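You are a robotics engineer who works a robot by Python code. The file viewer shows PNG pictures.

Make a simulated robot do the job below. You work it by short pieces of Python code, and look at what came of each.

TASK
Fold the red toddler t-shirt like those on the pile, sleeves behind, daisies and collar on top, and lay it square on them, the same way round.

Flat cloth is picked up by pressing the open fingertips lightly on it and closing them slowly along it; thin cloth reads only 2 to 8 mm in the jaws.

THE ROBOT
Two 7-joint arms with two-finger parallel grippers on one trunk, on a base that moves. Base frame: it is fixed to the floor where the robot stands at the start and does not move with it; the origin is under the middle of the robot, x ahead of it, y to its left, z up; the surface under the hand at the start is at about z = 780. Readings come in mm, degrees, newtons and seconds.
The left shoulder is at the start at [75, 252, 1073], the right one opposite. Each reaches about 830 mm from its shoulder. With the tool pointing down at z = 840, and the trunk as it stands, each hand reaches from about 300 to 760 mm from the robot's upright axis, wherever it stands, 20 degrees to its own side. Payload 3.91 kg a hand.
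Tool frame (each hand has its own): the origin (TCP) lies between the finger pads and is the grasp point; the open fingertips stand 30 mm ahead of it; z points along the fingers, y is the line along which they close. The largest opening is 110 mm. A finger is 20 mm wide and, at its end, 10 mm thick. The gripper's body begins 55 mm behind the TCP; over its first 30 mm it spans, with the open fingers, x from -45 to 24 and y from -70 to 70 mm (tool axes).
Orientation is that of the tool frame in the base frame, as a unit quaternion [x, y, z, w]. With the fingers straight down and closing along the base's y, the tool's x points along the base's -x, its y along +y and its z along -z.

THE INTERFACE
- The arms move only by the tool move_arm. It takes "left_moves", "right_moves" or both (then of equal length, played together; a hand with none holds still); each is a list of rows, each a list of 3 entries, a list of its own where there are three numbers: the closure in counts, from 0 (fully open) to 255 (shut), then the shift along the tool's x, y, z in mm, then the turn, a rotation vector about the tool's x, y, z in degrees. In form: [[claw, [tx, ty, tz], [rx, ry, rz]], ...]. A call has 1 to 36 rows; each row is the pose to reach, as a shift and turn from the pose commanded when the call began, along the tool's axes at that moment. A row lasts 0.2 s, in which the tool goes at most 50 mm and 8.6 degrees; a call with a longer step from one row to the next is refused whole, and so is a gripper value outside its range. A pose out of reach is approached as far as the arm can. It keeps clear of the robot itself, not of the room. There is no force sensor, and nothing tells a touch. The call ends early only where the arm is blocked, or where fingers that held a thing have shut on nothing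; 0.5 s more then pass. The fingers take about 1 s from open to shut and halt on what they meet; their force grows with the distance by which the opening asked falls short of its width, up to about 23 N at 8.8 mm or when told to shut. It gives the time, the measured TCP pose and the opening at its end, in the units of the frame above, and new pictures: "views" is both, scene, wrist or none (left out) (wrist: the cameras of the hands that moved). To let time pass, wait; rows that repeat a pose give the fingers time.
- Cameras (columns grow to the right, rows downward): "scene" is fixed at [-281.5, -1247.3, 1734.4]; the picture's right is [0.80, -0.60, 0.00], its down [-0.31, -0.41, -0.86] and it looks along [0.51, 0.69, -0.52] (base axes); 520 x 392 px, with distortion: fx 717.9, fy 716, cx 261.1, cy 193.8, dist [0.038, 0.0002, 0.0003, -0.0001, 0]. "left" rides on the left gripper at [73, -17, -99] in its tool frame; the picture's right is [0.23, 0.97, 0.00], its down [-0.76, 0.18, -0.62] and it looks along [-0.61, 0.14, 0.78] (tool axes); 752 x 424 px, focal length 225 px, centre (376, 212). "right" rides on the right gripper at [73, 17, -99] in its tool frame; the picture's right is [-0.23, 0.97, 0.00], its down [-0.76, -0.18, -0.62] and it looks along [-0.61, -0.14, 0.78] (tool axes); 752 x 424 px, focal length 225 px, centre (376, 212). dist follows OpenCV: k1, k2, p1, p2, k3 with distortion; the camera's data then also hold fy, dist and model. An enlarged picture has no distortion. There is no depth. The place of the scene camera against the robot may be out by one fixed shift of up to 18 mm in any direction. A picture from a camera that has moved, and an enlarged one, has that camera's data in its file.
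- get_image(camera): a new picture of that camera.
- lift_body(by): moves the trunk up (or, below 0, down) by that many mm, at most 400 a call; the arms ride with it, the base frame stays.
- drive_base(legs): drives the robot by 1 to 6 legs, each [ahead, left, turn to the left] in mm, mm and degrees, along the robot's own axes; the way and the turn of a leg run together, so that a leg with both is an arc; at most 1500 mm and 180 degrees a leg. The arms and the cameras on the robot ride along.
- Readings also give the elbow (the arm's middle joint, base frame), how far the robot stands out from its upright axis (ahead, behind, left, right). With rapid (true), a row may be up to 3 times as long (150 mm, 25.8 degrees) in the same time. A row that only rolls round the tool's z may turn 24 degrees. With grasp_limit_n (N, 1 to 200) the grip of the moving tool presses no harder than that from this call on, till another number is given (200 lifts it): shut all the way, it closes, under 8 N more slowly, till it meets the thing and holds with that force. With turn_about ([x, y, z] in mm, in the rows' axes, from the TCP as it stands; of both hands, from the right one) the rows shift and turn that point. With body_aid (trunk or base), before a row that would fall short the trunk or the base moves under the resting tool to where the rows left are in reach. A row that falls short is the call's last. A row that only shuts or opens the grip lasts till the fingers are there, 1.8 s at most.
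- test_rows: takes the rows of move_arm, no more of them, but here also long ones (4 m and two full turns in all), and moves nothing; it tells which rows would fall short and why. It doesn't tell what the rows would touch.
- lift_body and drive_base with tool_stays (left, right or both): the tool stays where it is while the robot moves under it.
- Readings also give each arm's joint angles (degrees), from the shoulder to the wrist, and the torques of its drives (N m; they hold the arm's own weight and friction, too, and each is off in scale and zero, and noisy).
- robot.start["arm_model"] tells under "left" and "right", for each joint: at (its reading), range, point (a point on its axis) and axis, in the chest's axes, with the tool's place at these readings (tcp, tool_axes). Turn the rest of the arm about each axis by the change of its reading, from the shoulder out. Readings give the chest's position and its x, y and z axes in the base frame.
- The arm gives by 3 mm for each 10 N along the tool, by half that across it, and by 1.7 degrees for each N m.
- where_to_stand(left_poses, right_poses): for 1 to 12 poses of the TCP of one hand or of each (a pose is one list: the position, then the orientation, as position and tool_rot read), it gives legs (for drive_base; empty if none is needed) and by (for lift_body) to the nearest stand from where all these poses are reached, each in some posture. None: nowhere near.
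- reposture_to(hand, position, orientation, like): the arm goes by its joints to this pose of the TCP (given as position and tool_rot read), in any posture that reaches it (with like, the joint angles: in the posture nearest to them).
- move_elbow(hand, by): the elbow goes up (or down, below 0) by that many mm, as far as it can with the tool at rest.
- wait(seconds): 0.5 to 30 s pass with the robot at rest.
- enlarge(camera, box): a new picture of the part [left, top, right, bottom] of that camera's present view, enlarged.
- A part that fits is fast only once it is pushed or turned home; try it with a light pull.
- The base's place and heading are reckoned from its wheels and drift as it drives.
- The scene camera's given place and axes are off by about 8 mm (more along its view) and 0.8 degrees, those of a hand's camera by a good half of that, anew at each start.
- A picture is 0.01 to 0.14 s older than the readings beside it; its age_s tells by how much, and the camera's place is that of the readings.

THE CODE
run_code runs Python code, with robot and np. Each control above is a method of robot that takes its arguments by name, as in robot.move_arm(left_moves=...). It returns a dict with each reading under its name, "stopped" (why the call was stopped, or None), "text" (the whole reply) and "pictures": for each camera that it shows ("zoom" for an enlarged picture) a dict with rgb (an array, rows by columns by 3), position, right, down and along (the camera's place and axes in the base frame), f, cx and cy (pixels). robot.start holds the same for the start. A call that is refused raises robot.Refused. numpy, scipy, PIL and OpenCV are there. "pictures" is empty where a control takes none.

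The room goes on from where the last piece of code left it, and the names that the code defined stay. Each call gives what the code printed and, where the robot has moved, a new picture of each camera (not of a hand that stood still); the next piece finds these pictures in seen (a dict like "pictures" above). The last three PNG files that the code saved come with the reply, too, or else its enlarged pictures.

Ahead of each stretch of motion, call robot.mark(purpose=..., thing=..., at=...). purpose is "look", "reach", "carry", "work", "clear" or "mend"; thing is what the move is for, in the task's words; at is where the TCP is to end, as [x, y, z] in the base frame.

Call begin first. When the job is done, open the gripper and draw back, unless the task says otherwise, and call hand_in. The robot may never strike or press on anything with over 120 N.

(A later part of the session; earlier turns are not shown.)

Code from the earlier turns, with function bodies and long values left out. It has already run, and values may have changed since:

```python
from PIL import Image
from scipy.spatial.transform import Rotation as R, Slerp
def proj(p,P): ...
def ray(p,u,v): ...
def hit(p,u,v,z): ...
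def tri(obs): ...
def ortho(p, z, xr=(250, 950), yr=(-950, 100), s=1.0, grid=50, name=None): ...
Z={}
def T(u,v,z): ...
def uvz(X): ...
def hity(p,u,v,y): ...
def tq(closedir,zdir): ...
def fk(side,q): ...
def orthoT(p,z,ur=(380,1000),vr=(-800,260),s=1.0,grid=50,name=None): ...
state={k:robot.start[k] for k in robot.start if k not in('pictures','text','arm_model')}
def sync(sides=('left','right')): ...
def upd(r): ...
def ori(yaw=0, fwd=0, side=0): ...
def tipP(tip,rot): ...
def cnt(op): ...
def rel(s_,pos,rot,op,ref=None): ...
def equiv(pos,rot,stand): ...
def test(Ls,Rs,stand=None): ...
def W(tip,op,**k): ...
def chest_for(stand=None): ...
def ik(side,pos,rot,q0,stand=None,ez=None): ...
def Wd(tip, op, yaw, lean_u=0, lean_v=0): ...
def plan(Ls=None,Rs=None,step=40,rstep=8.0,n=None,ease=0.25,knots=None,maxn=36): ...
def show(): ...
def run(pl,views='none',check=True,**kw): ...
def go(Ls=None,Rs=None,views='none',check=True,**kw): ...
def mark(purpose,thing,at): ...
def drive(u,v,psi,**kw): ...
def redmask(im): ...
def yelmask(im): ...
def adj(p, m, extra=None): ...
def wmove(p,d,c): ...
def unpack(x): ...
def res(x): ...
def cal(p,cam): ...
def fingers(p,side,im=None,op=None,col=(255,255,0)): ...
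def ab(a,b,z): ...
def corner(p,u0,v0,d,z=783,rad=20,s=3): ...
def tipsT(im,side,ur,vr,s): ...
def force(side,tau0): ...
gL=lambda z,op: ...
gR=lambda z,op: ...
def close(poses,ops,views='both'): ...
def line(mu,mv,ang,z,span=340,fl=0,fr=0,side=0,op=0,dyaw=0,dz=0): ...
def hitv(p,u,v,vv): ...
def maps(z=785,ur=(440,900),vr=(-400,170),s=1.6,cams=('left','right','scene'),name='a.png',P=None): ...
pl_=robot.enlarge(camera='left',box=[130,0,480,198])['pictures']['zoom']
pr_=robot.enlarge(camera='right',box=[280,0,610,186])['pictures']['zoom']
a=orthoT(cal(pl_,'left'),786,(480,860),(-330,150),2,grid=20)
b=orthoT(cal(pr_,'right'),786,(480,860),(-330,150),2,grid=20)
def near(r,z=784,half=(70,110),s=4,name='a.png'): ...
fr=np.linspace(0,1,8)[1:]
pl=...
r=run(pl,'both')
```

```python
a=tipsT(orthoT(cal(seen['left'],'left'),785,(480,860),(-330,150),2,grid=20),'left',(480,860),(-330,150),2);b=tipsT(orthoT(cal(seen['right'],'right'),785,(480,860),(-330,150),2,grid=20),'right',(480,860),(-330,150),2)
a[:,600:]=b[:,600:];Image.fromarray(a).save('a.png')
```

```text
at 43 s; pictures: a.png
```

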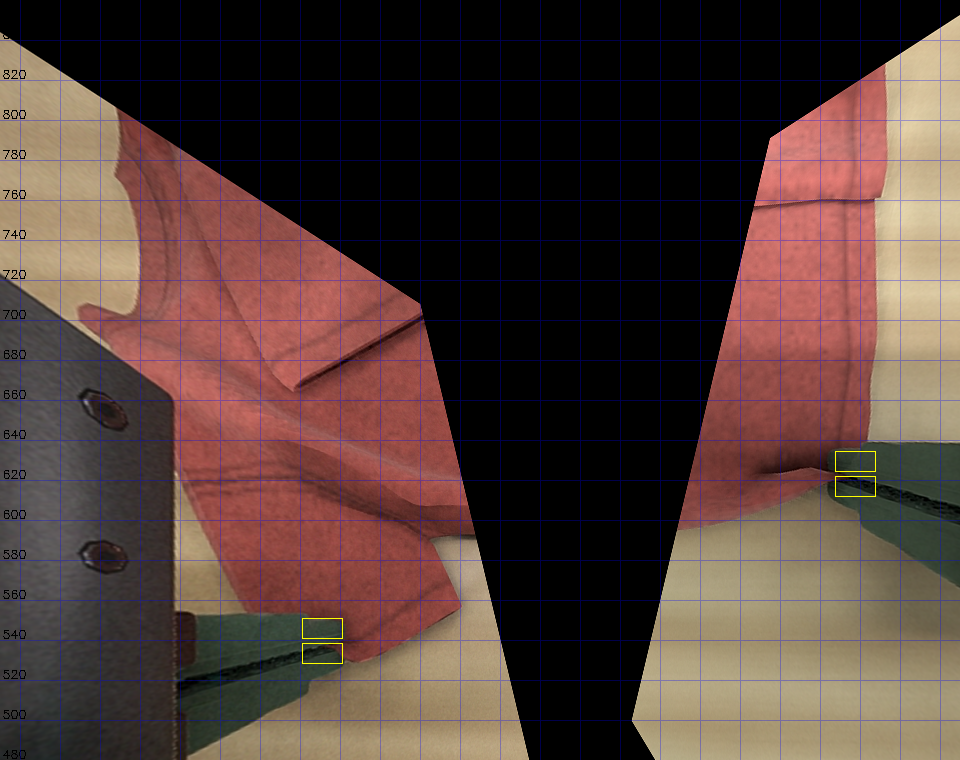

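```python
Ls=[];Rs=[]
for ang,kl,kr,lean in[(25,.99,1,0),(55,.99,1,.15),(90,.95,1,.45),(125,.9,1,.75),(150,.92,1,.92)]:
    c,s=np.cos(np.radians(ang)),np.sin(np.radians(ang))
    Ls.append(Wd((648-112*kl*c,-10,782+112*kl*s+8*lean),0,90,-12*lean));Rs.append(Wd((658-33*kr*c,-277,783+33*kr*s+8*lean),0,-90,-25*lean))
Ls.append(Wd((758,-10,800),0,90,-12));Rs.append(Wd((688,-277,798),0,-90,-25))
mark('work','red toddler t-shirt',Ls[-1][0])
r=go(Ls,Rs,step=20,rstep=4,views='both');show()
def both(r,z=788,ur=(560,880),vr=(-330,150),s=2,split=600,name='a.png'):
    a,b=[tipsT(orthoT(cal(r['pictures'][sd],sd),z,ur,vr,s,grid=20),sd,ur,vr,s) for sd in('left','right')]
    a[:,split:]=b[:,split:];Image.fromarray(a).save(name)
both(r)
```

```text
left tip [757.5 -10.3 799.8] err [-0.4 -0.3 -0.2] 0.4 open 2.6 elbow [ 534.  133. 1053.] q [119, 4, -99, 38, -78, 92, -57]
right tip [ 688.8 -276.8  798. ] err [0.8 0.2 0. ] 0.2 open 2.6 elbow [ 528. -445. 1046.] q [117, 19, -97, 57, 107, -100, 129]
base [ 127. -115.] 0.2 chest [126.2, -178.7, 1084.1] out [740.0, 310.0, 320.0, 400.0] t 47.5 stopped None
at 48 s; pictures: scene, right, left, a.png
```

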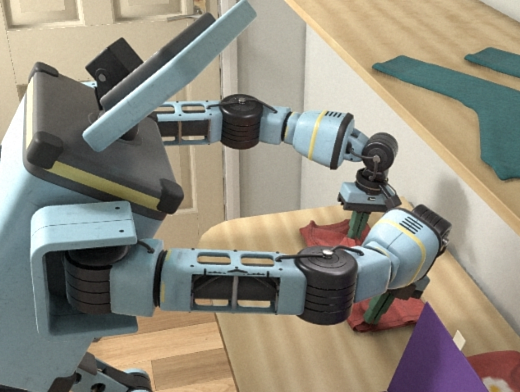

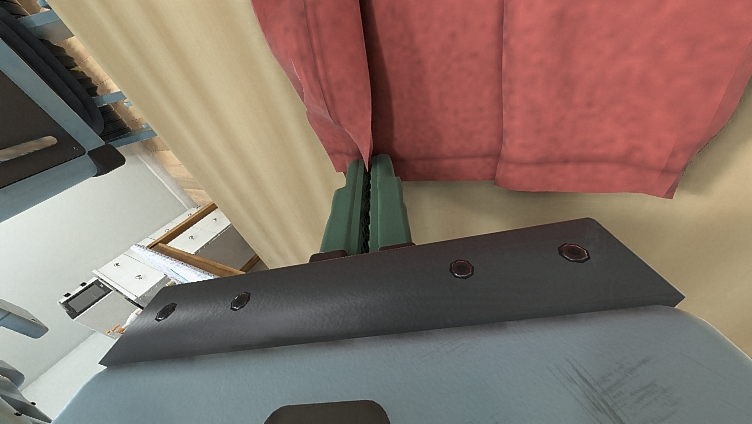

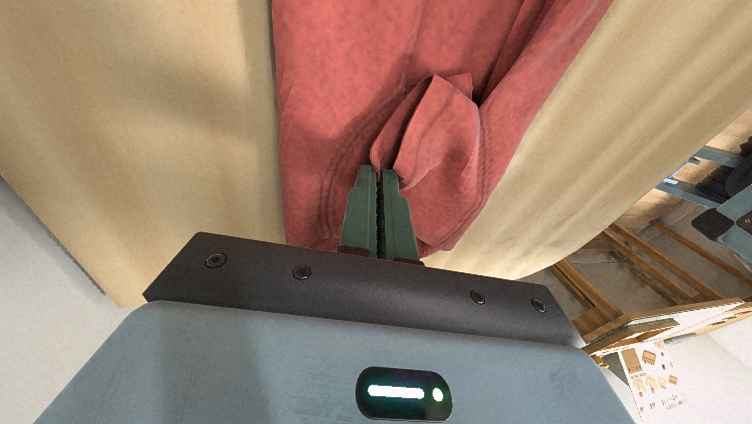

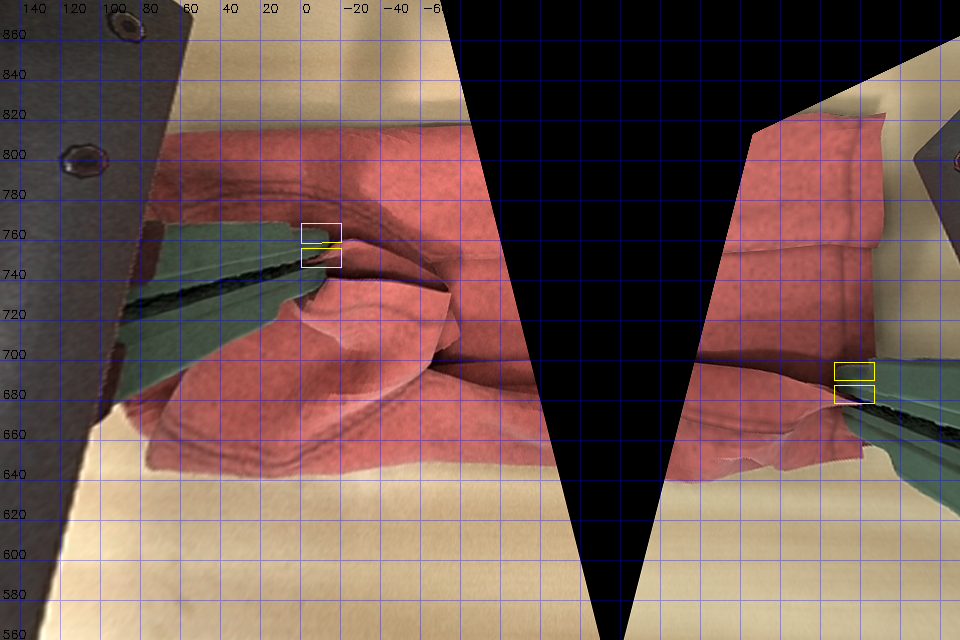

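```python
z=robot.enlarge(camera='left',box=[270,0,630,270])
z=robot.enlarge(camera='right',box=[220,0,560,210])
z=robot.enlarge(camera='scene',box=[285,205,385,280])
```

```text
at 48 s; pictures: 091_zoom.png, 092_zoom.png, 093_zoom.png
```

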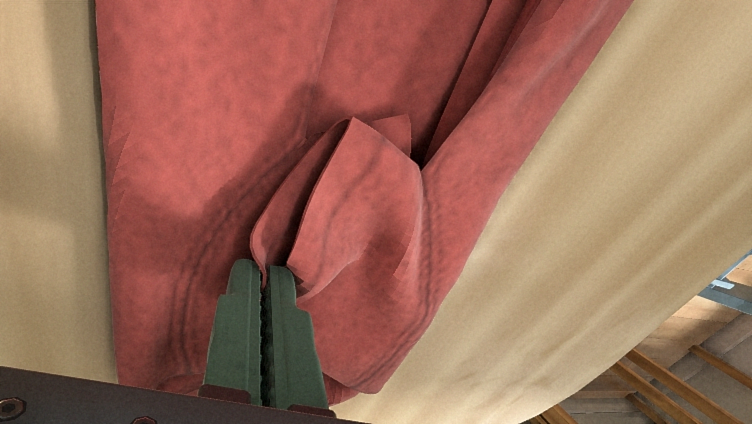

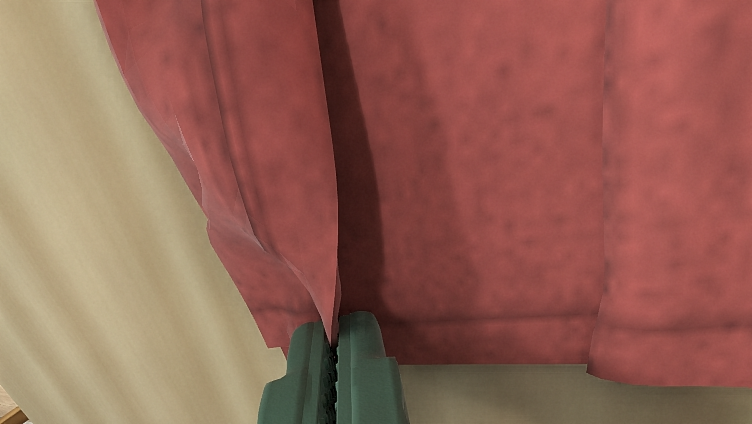

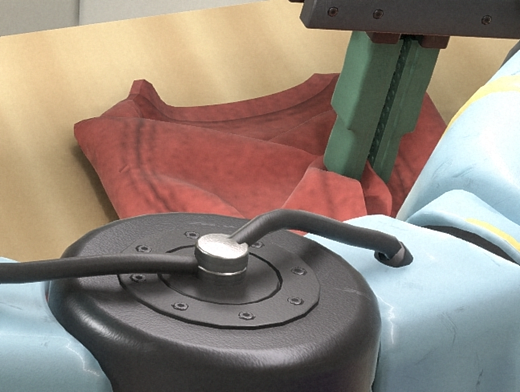

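```python
r=go([Wd((786,-12,802),0,90,-7)],[Wd((705,-277,797),0,-90,-25)],n=4,views='both');show();both(r,z=794)
z=robot.enlarge(camera='left',box=[270,0,630,270])['pictures']['zoom'];Image.fromarray(z['rgb']).save('b.png')
z=robot.enlarge(camera='scene',box=[285,200,435,345])['pictures']['zoom'];Image.fromarray(z['rgb']).save('c.png')
```

```text
left tip [785.7 -12.  802. ] err [-0.2 -0.1  0. ] 0.4 open 2.6 elbow [ 534.  114. 1054.] q [119, 1, -99, 32, -80, 89, -60]
right tip [ 705.5 -277.2  796.6] err [ 0.4 -0.2 -0.4] 0.2 open 2.6 elbow [ 532. -424. 1043.] q [117, 15, -97, 49, 106, -102, 125]
base [ 127. -115.] 0.2 chest [126.1, -178.8, 1084.1] out [740.0, 310.0, 310.0, 380.0] t 49.1 stopped None
at 49 s; pictures: scene, right, left, a.png, b.png, c.png
```

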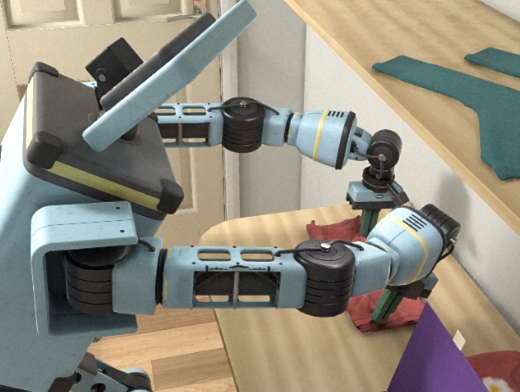

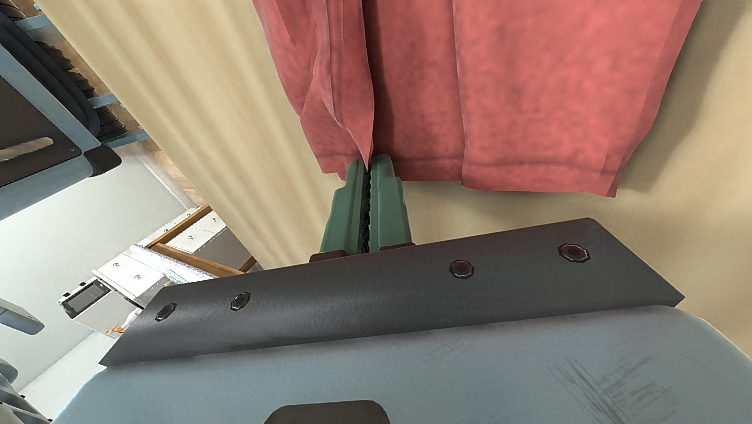

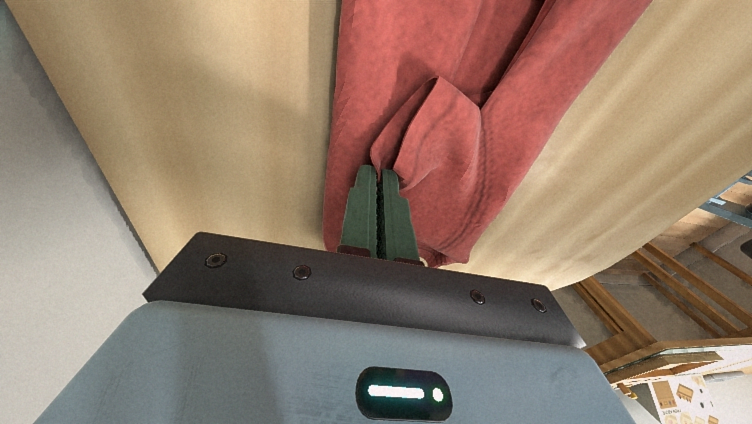

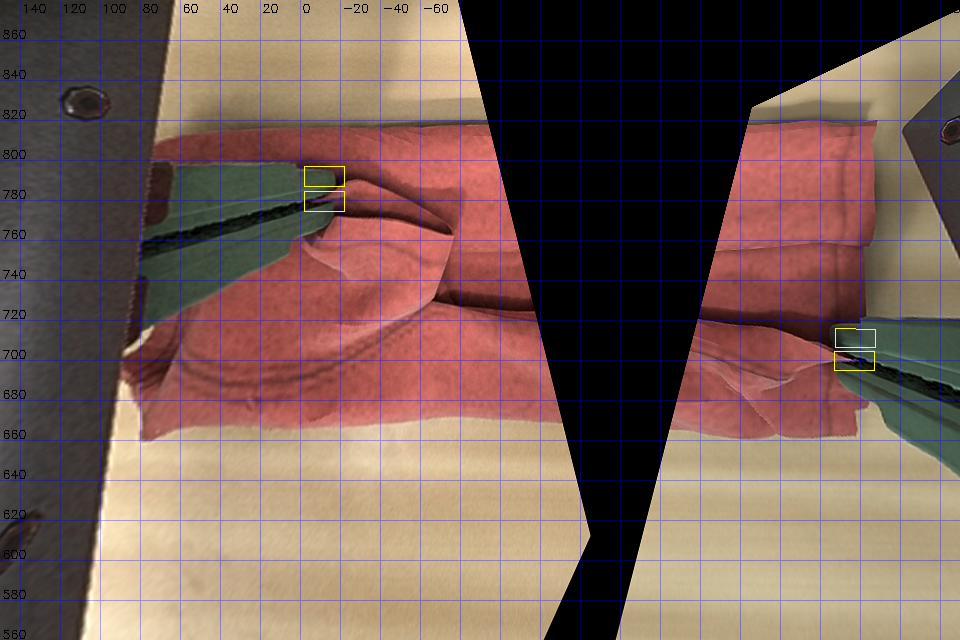

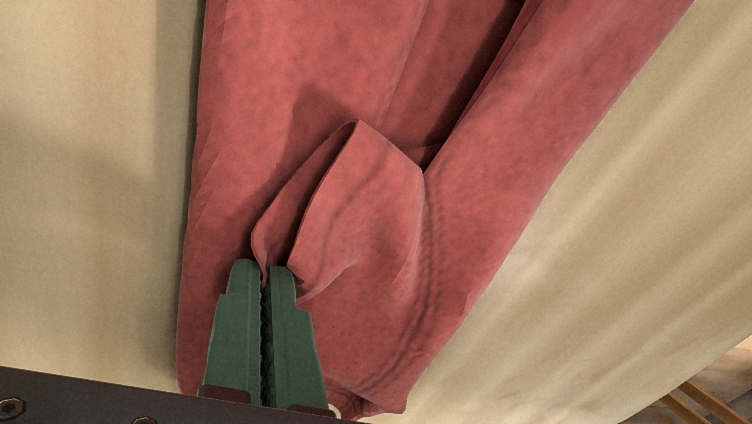

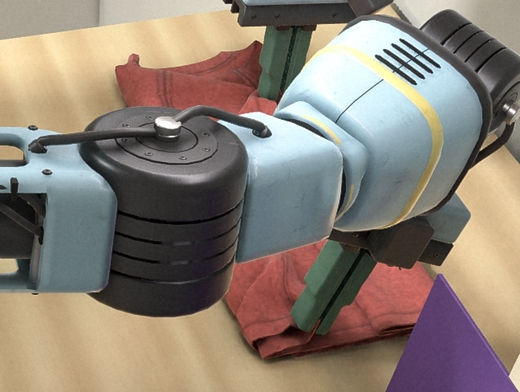

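```python
r=go([Wd((768,-12,800),0,90,-10)],[Wd((700,-277,796),0,-90,-25)],n=3,views='wrist');show();both(r,z=794)
```

```text
left tip [767.8 -12.3 799.7] err [ 0.  -0.3 -0.3] 0.4 open 2.6 elbow [ 534.  126. 1053.] q [119, 3, -99, 36, -79, 91, -58]
right tip [ 700.6 -276.8  795.5] err [ 0.6  0.3 -0.5] 0.2 open 2.6 elbow [ 531. -431. 1043.] q [117, 16, -97, 52, 106, -101, 126]
base [ 127. -115.] 0.2 chest [126.2, -178.6, 1084.1] out [740.0, 310.0, 310.0, 390.0] t 50.2 stopped None
at 50 s; pictures: scene, right, left, a.png
```

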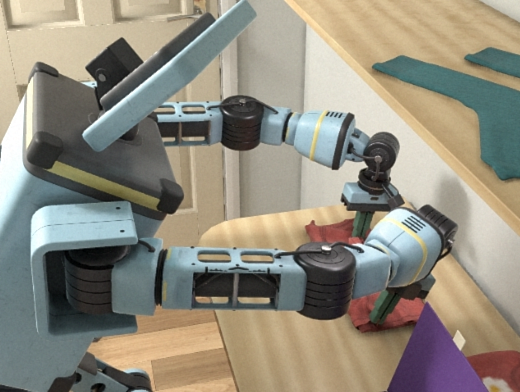

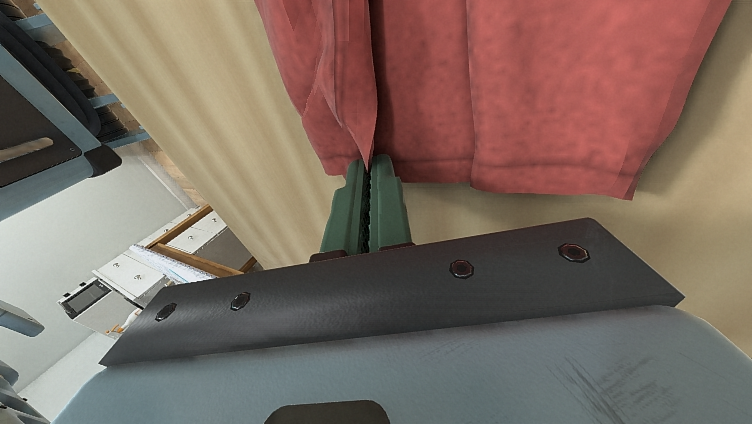

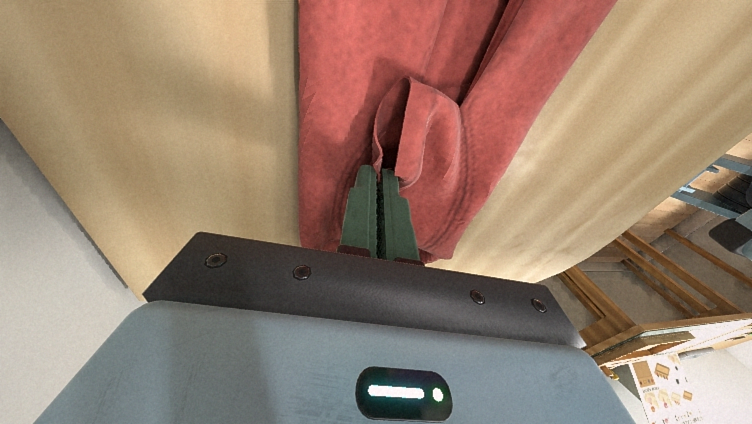

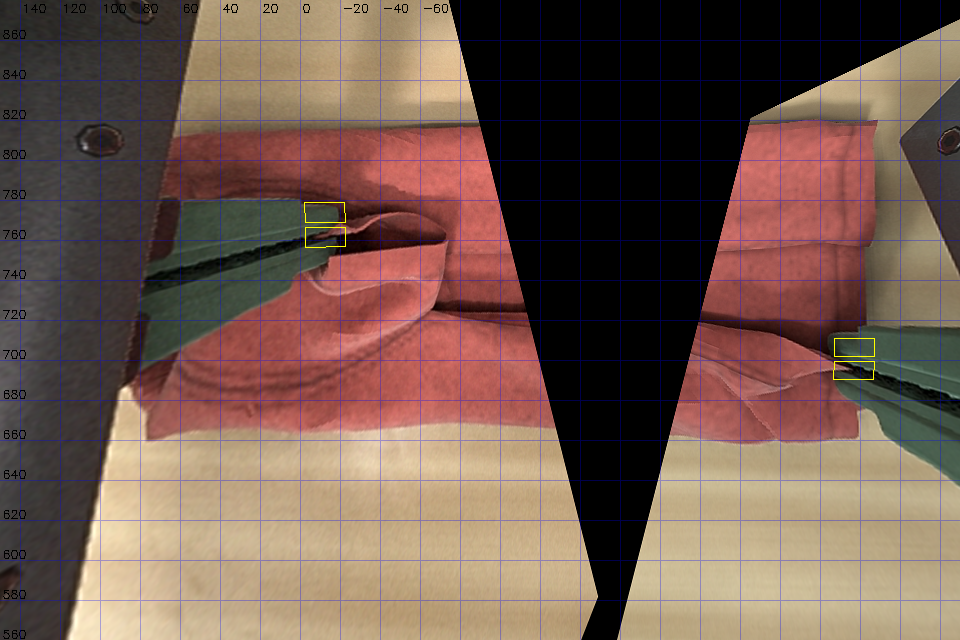

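```python
def chain(sd,Ws,stands,q0,ez=1100):
    q=np.array(q0,float)
    for (p,r,op),stn in zip(Ws,stands):
        q,e,pts=ik(sd,p,r,q,stn,ez=ez)
        print(sd,stn,uvz(p+30*r.apply([0,0,1])).round(),q.round().astype(int).tolist(),round(e,1),'elbow',uvz(pts[3]).round(),'wrist',uvz(pts[5]).round())
s3a=(195,-220,-10);s3b=(195,10,-10)
L3=[Wd((790,-260,930),50,180,-8),Wd((790,-260,782),50,180,-8),Wd((790,-205,900),0,180,-8,-8),Wd((790,25,900),0,180,-8,-8),Wd((790,60,810),0,180,-8,-20)]
R3=[Wd((690,-260,930),50,0,15),Wd((690,-260,782),50,0,15),Wd((690,-205,900),0,0,15,-8),Wd((690,25,900),0,0,15,-8),Wd((690,60,810),0,0,15,-20)]
sts=[s3a,s3a,s3a,s3b,s3b]
chain('left',L3,sts,[130,10,-100,60,-80,90,30]);chain('right',R3,sts,[125,20,-100,100,90,-80,70])
def testS(Ls,Rs,sts):
    kw={}
    for s_,Ws in(('left',Ls),('right',Rs)):
        if Ws: kw[s_+'_moves']=[rel(s_,*equiv(p,r,stn),op) for (p,r,op),stn in zip(Ws,sts)]
    return robot.test_rows(**kw)['text']
print(testS([Wd((780,-12,900),50,100)]+L3,[Wd((700,-250,900),50,-60)]+R3,[(127,-115,0.2)]+sts))
s4a=(195,-100,-10);s4b=(200,-400,-15)
L4=[Wd((740,-90,785),50,180,-35),Wd((740,-90,1040),0,180,-35),Wd((800,-240,1050),0,270,0,-35),Wd((890,-527,1030),0,270,0,-35),Wd((730,-527,855),0,270,0,-35)]
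chain('left',L4,[s4a,s4a,s4a,s4b,s4b],[130,10,-100,60,-80,90,30],ez=1150)
```

```text
left (195, -220, -10) [ 790. -260.  930.] [125, 11, -83, 61, -83, 103, 62] 0.0 elbow [ 644.  -11. 1100.] wrist [ 821. -260. 1148.]
left (195, -220, -10) [ 790. -260.  782.] [129, 7, -120, 61, -62, 73, 56] 0.0 elbow [ 642.  -29. 1100.] wrist [ 821. -260. 1000.]
left (195, -220, -10) [ 790. -205.  900.] [126, 26, -91, 75, -75, 90, 60] 0.0 elbow [ 639.   75. 1100.] wrist [ 820. -175. 1116.]
left (195, 10, -10) [790.  25. 900.] [126, 26, -91, 75, -75, 90, 60] 0.0 elbow [ 639.  305. 1100.] wrist [ 820.   55. 1116.]
left (195, 10, -10) [790.  60. 810.] [129, 35, -112, 82, -61, 62, 47] 0.0 elbow [ 624.  358. 1100.] wrist [ 819.  135. 1015.]
right (195, -220, -10) [ 690. -260.  930.] [125, 7, -82, 97, 80, -95, 78] 0.0 elbow [ 551. -554. 1100.] wrist [ 633. -260. 1142.]
right (195, -220, -10) [ 690. -260.  782.] [128, 5, -111, 96, 78, -68, 86] 0.0 elbow [ 554. -539. 1100.] wrist [ 633. -260.  994.]
right (195, -220, -10) [ 690. -205.  900.] [126, -6, -88, 85, 78, -97, 80] 0.0 elbow [ 558. -475. 1100.] wrist [ 633. -175. 1111.]
right (195, 10, -10) [690.  25. 900.] [126, -6, -88, 85, 78, -97, 80] 0.0 elbow [ 558. -245. 1100.] wrist [ 633.   55. 1111.]
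right (195, 10, -10) [690.  60. 810.] [126, -23, -108, 67, 84, -90, 80] 0.1 elbow [ 543. -150. 1090.] wrist [ 636.  133. 1010.]
right hand would fall short: row 6 (row 6: the arm would meet the robot's body; short by 32.0 mm and 4.0 degrees; no clear posture reaches the last pose from here; it does with the base 71.0 mm ahead and 71.0 to the left; it does with the tool turned by [14.0, -2.0, 4.0] degrees about the base axes; with body_aid the robot looks for a place from which the rows are in reach)
left (195, -100, -10) [740. -90. 785.] [131, 1, -147, 49, -18, 88, 32] 0.2 elbow [ 637.   64. 1104.] wrist [866. -90. 965.]
left (195, -100, -10) [ 740.  -90. 1040.] [148, 6, -125, 45, -26, 115, 45] 0.4 elbow [ 615.   90. 1207.] wrist [ 866.  -90. 1220.]
left (195, -100, -10) [ 800. -240. 1050.] [134, 15, -83, 66, -67, 73, 152] 0.0 elbow [ 637.  136. 1150.] wrist [ 800. -114. 1230.]
left (200, -400, -15) [ 890. -527. 1030.] [135, 15, -92, 46, -58, 75, 135] 0.0 elbow [ 661. -203. 1150.] wrist [ 890. -401. 1210.]
left (200, -400, -15) [ 730. -527.  855.] [139, 28, -120, 101, -69, 33, 165] 0.0 elbow [ 657. -124. 1150.] wrist [ 730. -401. 1035.]
at 51 s; pictures: scene
```

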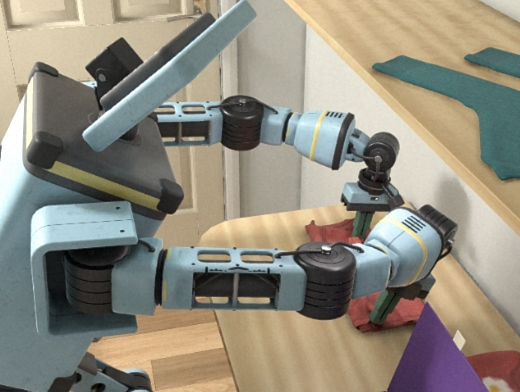

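```python
s3a=(190,-190,-8);s3b=(190,70,-8)
L3=[Wd((790,-260,930),50,180,-8),Wd((790,-260,782),50,180,-8),Wd((790,-225,890),0,180,-8,-8),Wd((790,35,890),0,180,-8,-8),Wd((790,65,810),0,180,-8,-20)]
R3=[Wd((690,-260,930),50,0,15),Wd((690,-260,782),50,0,15),Wd((690,-225,890),0,0,15,-8),Wd((690,35,890),0,0,15,-8),Wd((690,65,810),0,0,15,-20)]
sts=[s3a,s3a,s3a,s3b,s3b]
print(testS([Wd((780,-12,900),50,100)]+L3,[Wd((700,-250,900),50,-60)]+R3,[(127,-115,0.2)]+sts))
rdyL=(*equiv(*Wd((790,-245,920),50,180,-8)[:2],s3a),50);rdyR=(*equiv(*Wd((680,-262,920),50,0,15)[:2],s3a),50)
print(uvz(rdyL[0]),uvz(rdyR[0]))
sync()
mark('clear','red toddler t-shirt',Wd((803,-12,835),50,90)[0])
go([Wd((785,-12,803),22,90,-7),Wd((801,-12,812),44,90,-2),Wd((806,-12,845),50,90,0)],[Wd((711,-277,800),18,-90,-25),Wd((723,-277,807),36,-90,-22),Wd((732,-277,840),44,-90,-15)],knots=[2,2,2],n=6,ease=0)
mark('reach','red toddler t-shirt',rdyL[0])
r=go([Wd((785,-35,900),50,120,-3),rdyL],[Wd((680,-225,895),50,-55,3),rdyR],views='both');show()
```

```text
every row is in reach
[732.50367466 -82.95171651 949.70804206] [ 614.23528614 -117.170051    948.97777479]
left tip [728.  -82.7 920. ] err [-0.4  0.8 -0. ] 0.1 open 50.0 elbow [ 529.  127. 1133.] q [133, 4, -100, 52, -68, 94, 56]
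right tip [ 621.  -116.5  920.9] err [-0.8 -0.5  0.9] 0.4 open 50.3 elbow [ 525. -431. 1138.] q [133, 16, -92, 104, 87, -85, 80]
base [ 127. -115.] 0.2 chest [126.5, -179.0, 1083.3] out [720.0, 310.0, 320.0, 370.0] t 55.7 stopped None
at 56 s; pictures: scene, right, left
```

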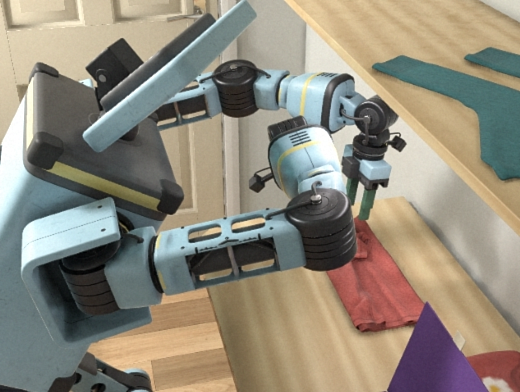

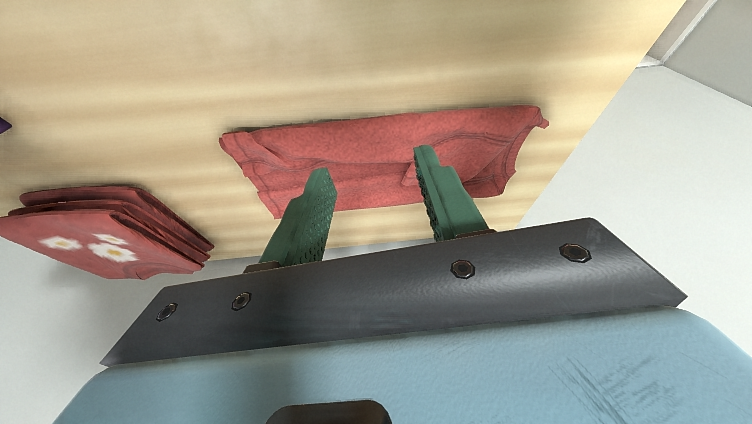

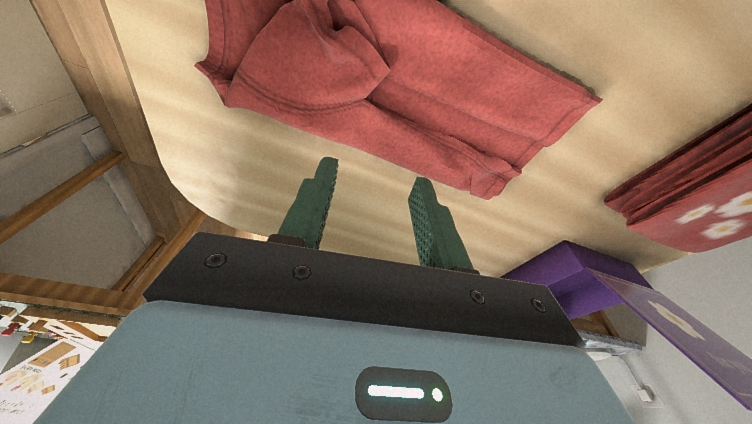

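```python
P5=dict(seen)
Z['l5']=robot.enlarge(camera='left',box=[180,0,620,248])['pictures']['zoom']
Z['r5']=robot.enlarge(camera='right',box=[200,60,570,269])['pictures']['zoom']
a=orthoT(cal(Z['l5'],'left'),790,(620,860),(-330,150),2,grid=20);b=orthoT(cal(Z['r5'],'right'),790,(620,860),(-330,150),2,grid=20)
Image.fromarray(np.vstack([a,b])).save('a.png');Image.fromarray(np.vstack([Z['l5']['rgb'],Z['r5']['rgb']])).save('b.png')
z=robot.enlarge(camera='scene',box=[300,215,460,336])['pictures']['zoom'];Image.fromarray(z['rgb']).save('c.png')
```

```text
at 56 s; pictures: a.png, b.png, c.png
```

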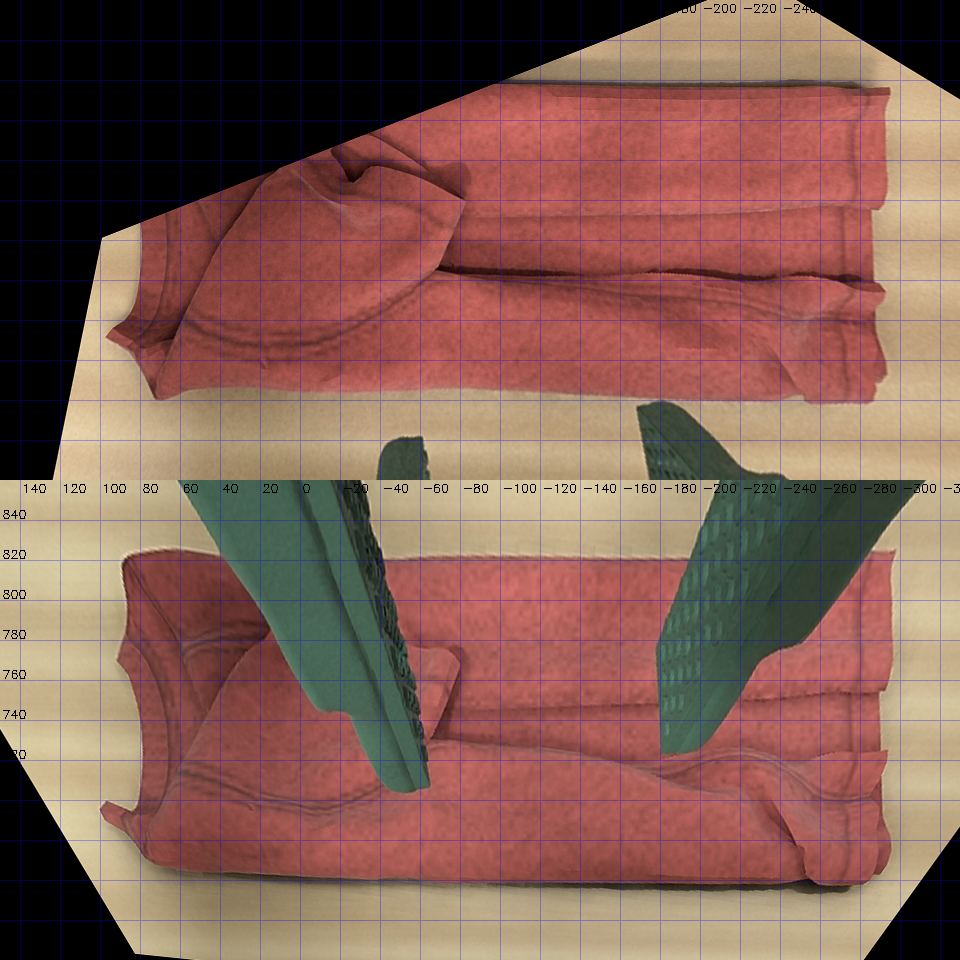

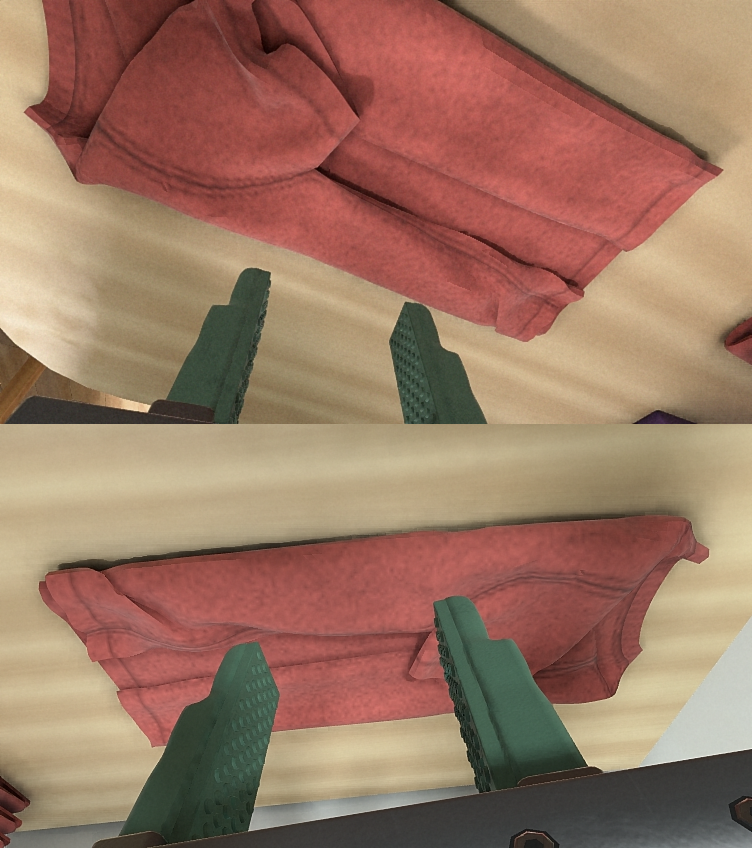

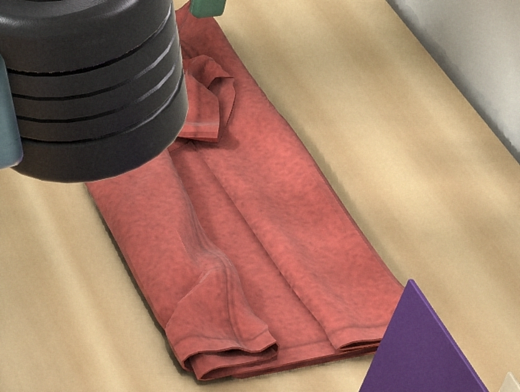

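```python
mark('reach','red toddler t-shirt',Wd((790,-245,920),50,180,-8)[0])
r=drive(*s3a);show()
r={'pictures':{sd:robot.get_image(camera=sd)['pictures'][sd] for sd in('left','right')}};P6=r['pictures']
a,b=[orthoT(cal(P6[sd],sd),787,(620,860),(-400,0),2,grid=20) for sd in('left','right')]
Image.fromarray(np.vstack([a,b])).save('a.png')
```

```text
left tip [ 789.3 -246.8  919.7] err [0. 0. 0.] 0.0 open 50.0 elbow [ 624.   -9. 1133.] q [133, 4, -100, 52, -68, 94, 56]
right tip [ 678.9 -264.7  920.6] err [0. 0. 0.] 0.0 open 50.3 elbow [ 538. -562. 1138.] q [133, 16, -92, 104, 87, -85, 80]
base [ 189. -194.] -8.3 chest [152.0, -280.7, 1083.2] out [720.0, 310.0, 320.0, 370.0] t 57.4 stopped None
at 57 s; pictures: scene, right, left, a.png
```

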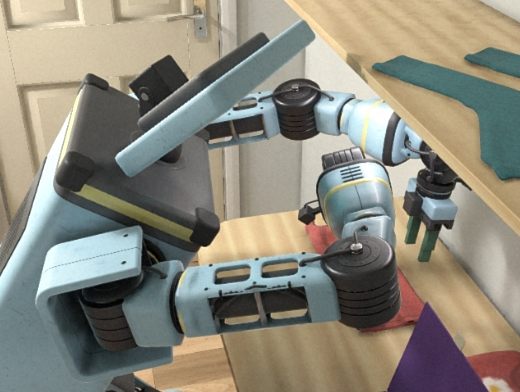

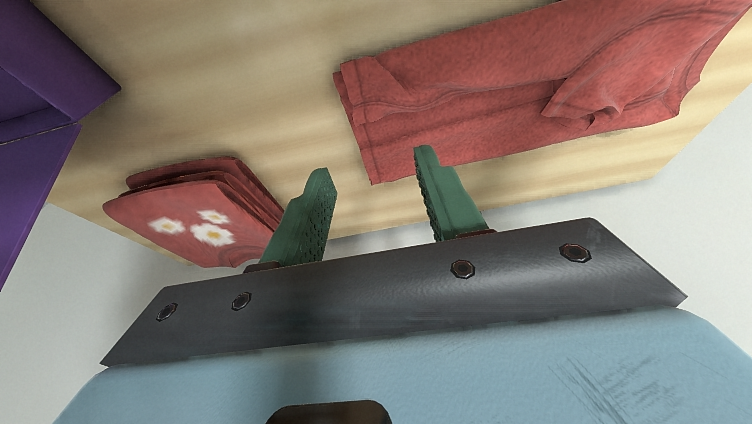

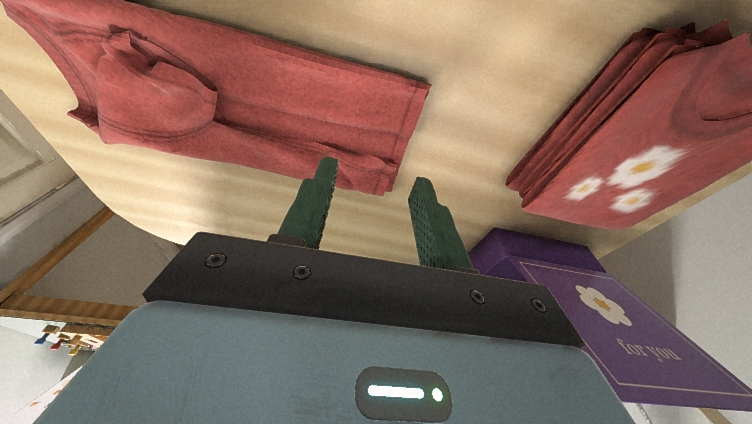

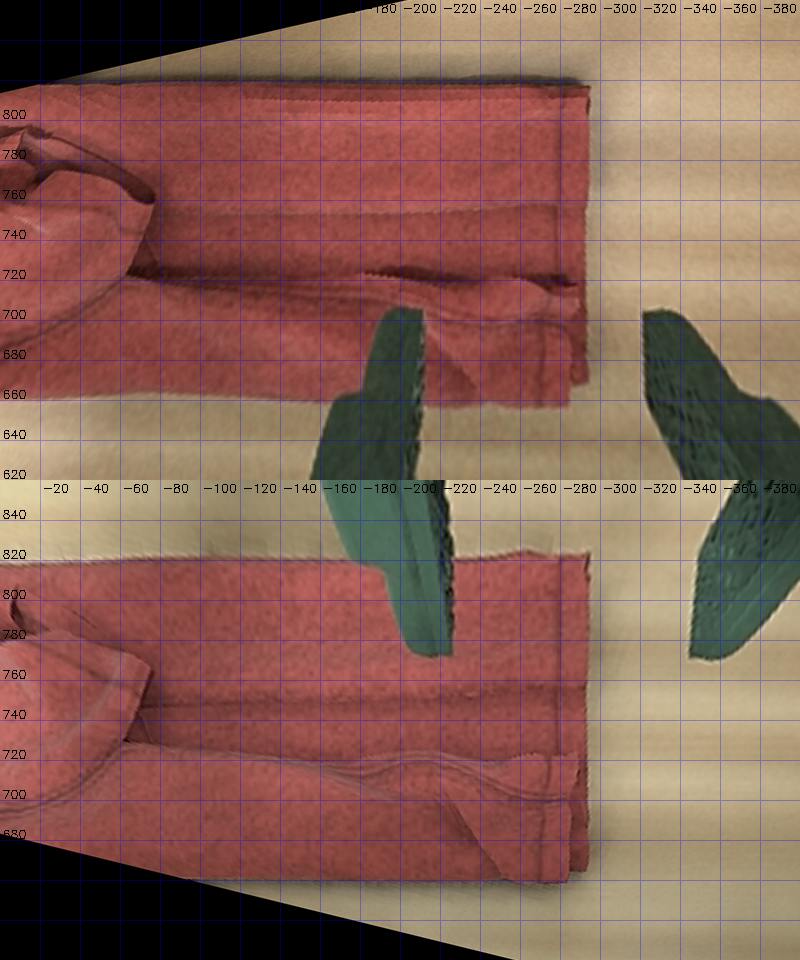

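```python
Z['pile6r']=robot.enlarge(camera='right',box=[90,140,330,275])['pictures']['zoom']
Z['pile6l']=robot.enlarge(camera='left',box=[440,0,752,260])['pictures']['zoom']
Image.fromarray(np.vstack([Z['pile6r']['rgb'],Z['pile6l']['rgb']])).save('b.png')
hL=lambda z,op,v=-265,lv=0:Wd((792,v,z),op,180,-8,lv)
hR=lambda z,op,v=-263,lv=0:Wd((688,v,z),op,0,14,lv)
mark('reach','red toddler t-shirt',hL(782,36)[0])
r=go([hL(815,36),hL(781.5,36)],[hR(815,36),hR(784,36)],knots=[4,3],n=7,views='both');show();near(r,z=786,s=3,half=(70,80))
```

```text
left tip [ 791.7 -264.9  783.3] err [-0.3  0.1  1.8] 0.3 open 35.9 elbow [ 622.  -38. 1057.] q [120, -2, -105, 45, -74, 83, 53]
right tip [ 688.2 -262.8  786.7] err [0.  0.1 2.7] 0.4 open 35.7 elbow [ 547. -553. 1064.] q [121, 14, -102, 101, 72, -76, 82]
base [ 189. -195.] -8.3 chest [151.0, -279.9, 1084.9] out [720.0, 310.0, 310.0, 370.0] t 59.0 stopped None
at 59 s; pictures: scene, right, left, b.png, a.png
```

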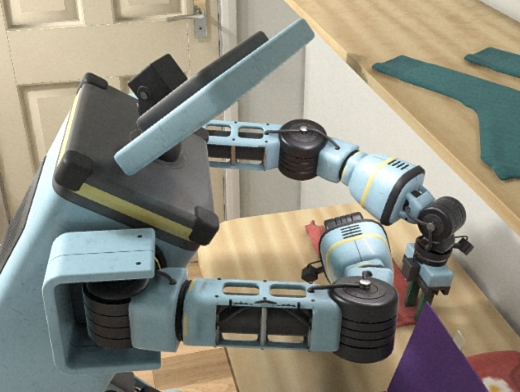

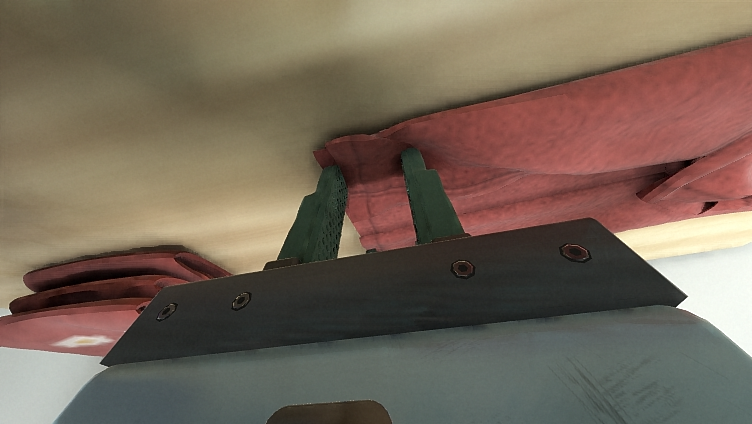

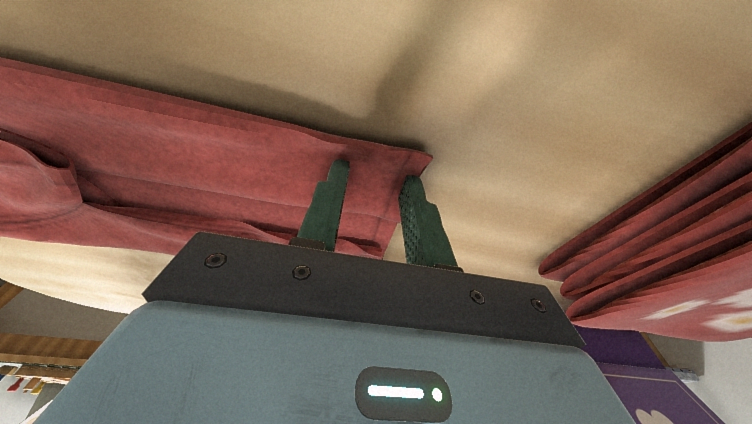

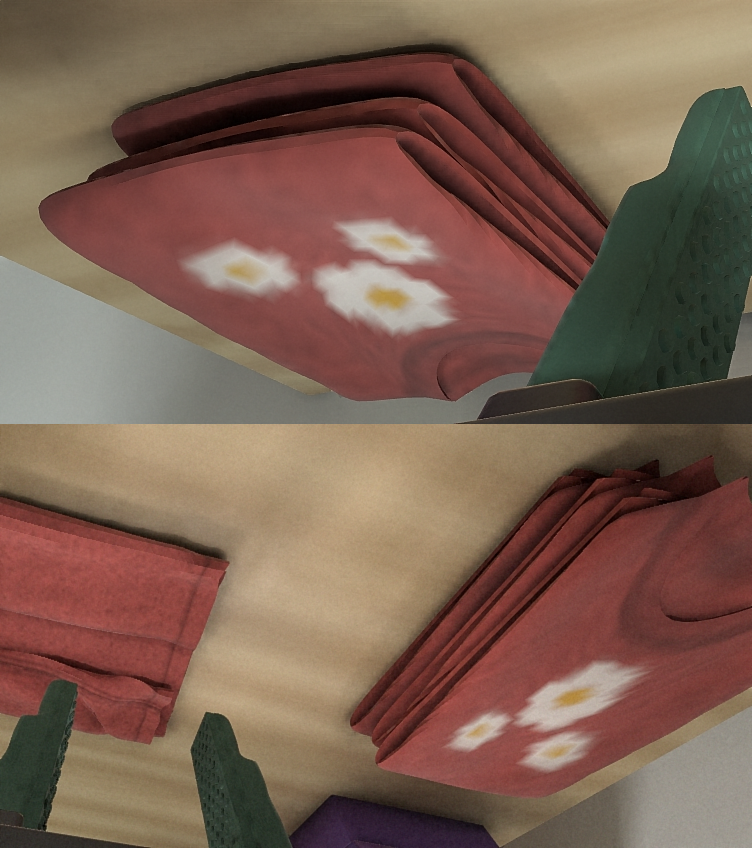

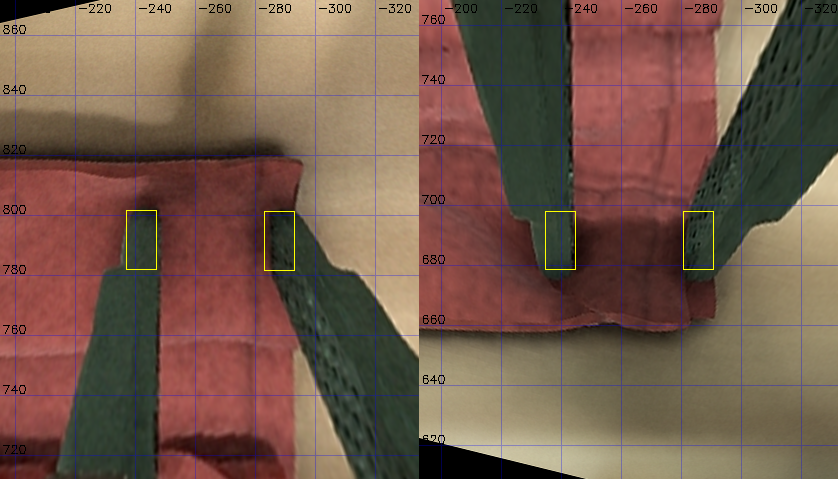

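```python
mark('work','red toddler t-shirt',hL(782,0)[0])
fr=np.linspace(0,1,9)[1:]
pl={'left':[hL(781.5,36*(1-f),-265+8*f) for f in fr]+[hL(781.5,0,-257)],'right':[hR(784,36*(1-f),-263+8*f) for f in fr]+[hR(784,0,-255)]}
r=run(pl,'both');show()
zs=[robot.enlarge(camera=sd,box=[250,90,500,231])['pictures']['zoom'] for sd in('left','right')]
Image.fromarray(np.vstack([z['rgb'] for z in zs])).save('a.png')
pr6,pl6=cal(Z['pile6r'],'right'),cal(Z['pile6l'],'left')
for nm,a,b in[('big',(386,297),(573,697-424)),('smallL',(390,242),(479,731-424)),('smallR',(240,271),(559,751-424))]:
    X,e=tri([(pr6,*a),(pl6,*b)]);print(nm,uvz(X).round(1),e)
a,b=[orthoT(p,839,(680,940),(-640,-400),2,grid=20) for p in(pr6,pl6)];Image.fromarray(np.hstack([a,b])).save('b.png')
```

```text
left tip [ 791.2 -258.1  783.8] err [-0.8 -1.   2.3] 0.4 open 7.3 elbow [ 625.  -28. 1059.] q [120, 0, -105, 48, -74, 83, 54]
right tip [ 688.5 -255.7  786.9] err [ 0.3 -0.5  2.9] 0.4 open 5.1 elbow [ 550. -545. 1063.] q [121, 13, -102, 100, 73, -76, 82]
base [ 189. -195.] -8.3 chest [151.0, -280.2, 1084.7] out [720.0, 310.0, 310.0, 360.0] t 61.2 stopped None
big [ 805.5 -530.   834.5] [array([ 3.4, -3.2]), array([3.2, 1.9])]
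smallL [ 769.1 -494.3  836.7] [array([ 2.9, -2.5]), array([2. , 1.4])]
smallR [ 767.  -566.1  836.3] [array([ 4.1, -3.6]), array([2.8, 1.9])]
at 61 s; pictures: scene, right, left, a.png, b.png
```

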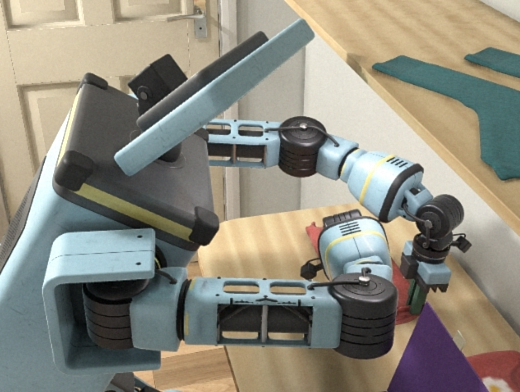

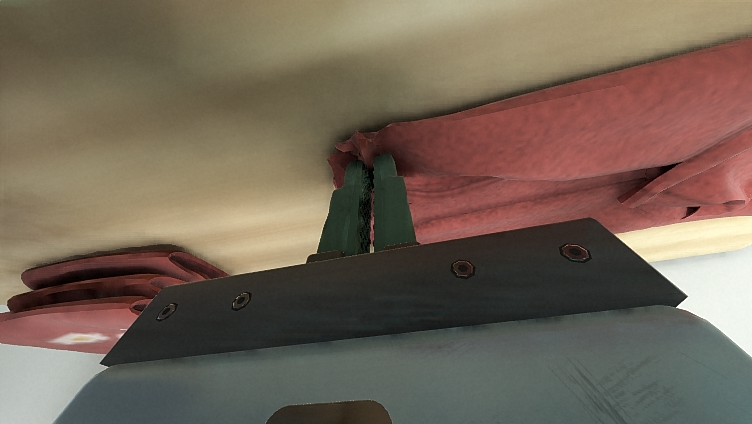

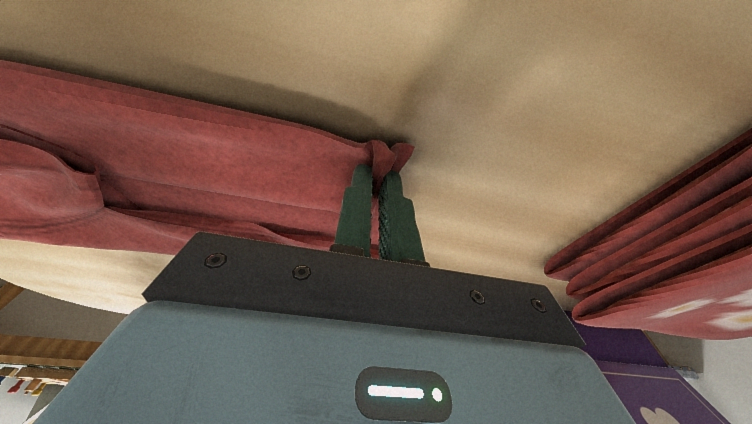

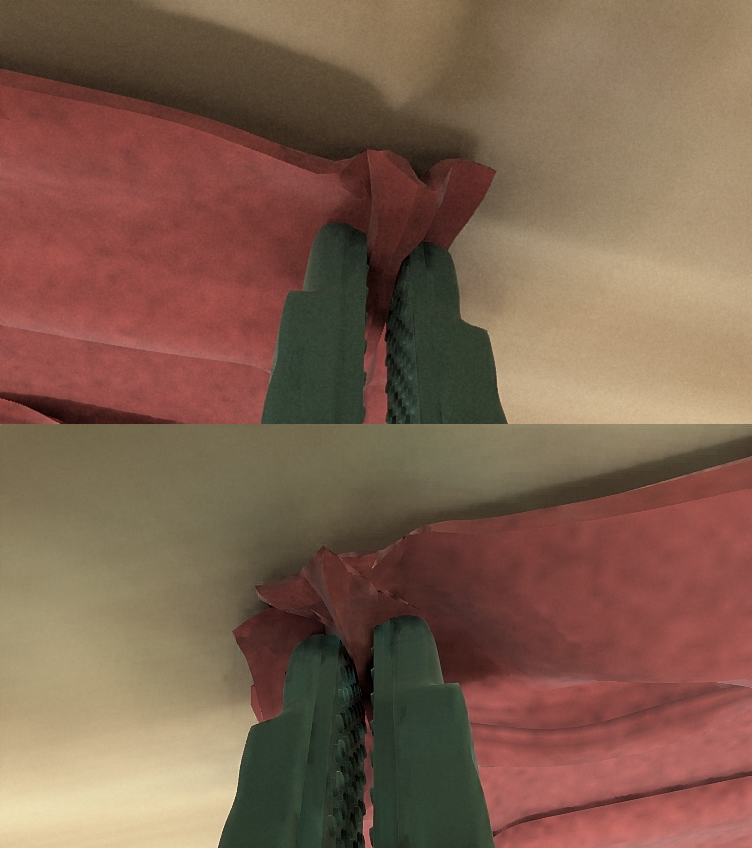

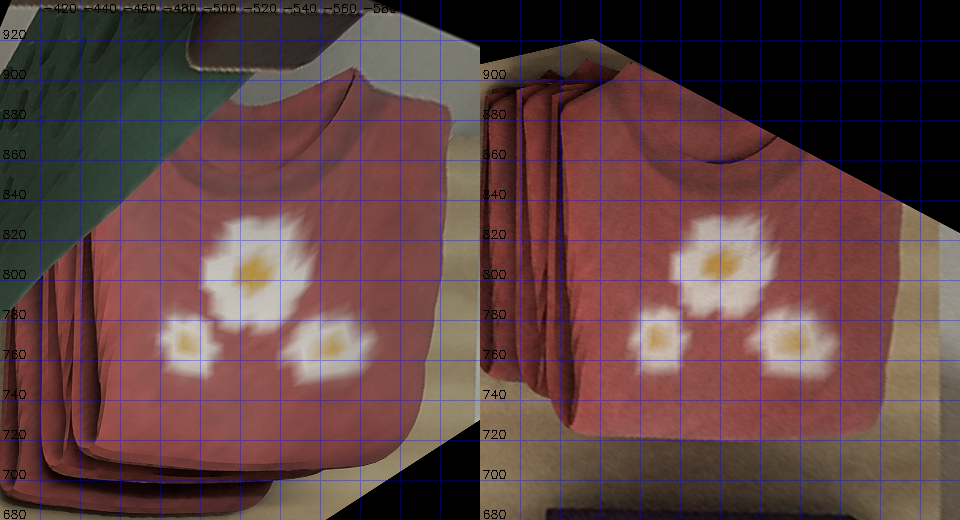

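```python
mark('work','red toddler t-shirt',hL(815,0,18,-20)[0])
r=go([hL(825,0,-250,0),hL(872,0,-224,-10)],[hR(826,0,-248,0),hR(873,0,-223,-10)],step=18,rstep=4,views='both');show()
zs=[robot.enlarge(camera=sd,box=[150,0,600,254])['pictures']['zoom'] for sd in('left','right')]
Image.fromarray(np.vstack([z['rgb'] for z in zs])).save('a.png')
```

```text
left tip [ 791.7 -223.6  873.2] err [-0.4  0.4  1.2] 0.3 open 6.8 elbow [ 632.   57. 1102.] q [127, 15, -98, 65, -70, 82, 57]
right tip [ 687.7 -223.   873.1] err [-0.4 -0.1  0.1] 0.2 open 4.4 elbow [ 558. -483. 1120.] q [130, 2, -98, 92, 83, -90, 82]
base [ 189. -195.] -8.3 chest [151.9, -280.6, 1083.9] out [710.0, 310.0, 380.0, 310.0] t 63.1 stopped None
at 63 s; pictures: scene, right, left, a.png
```

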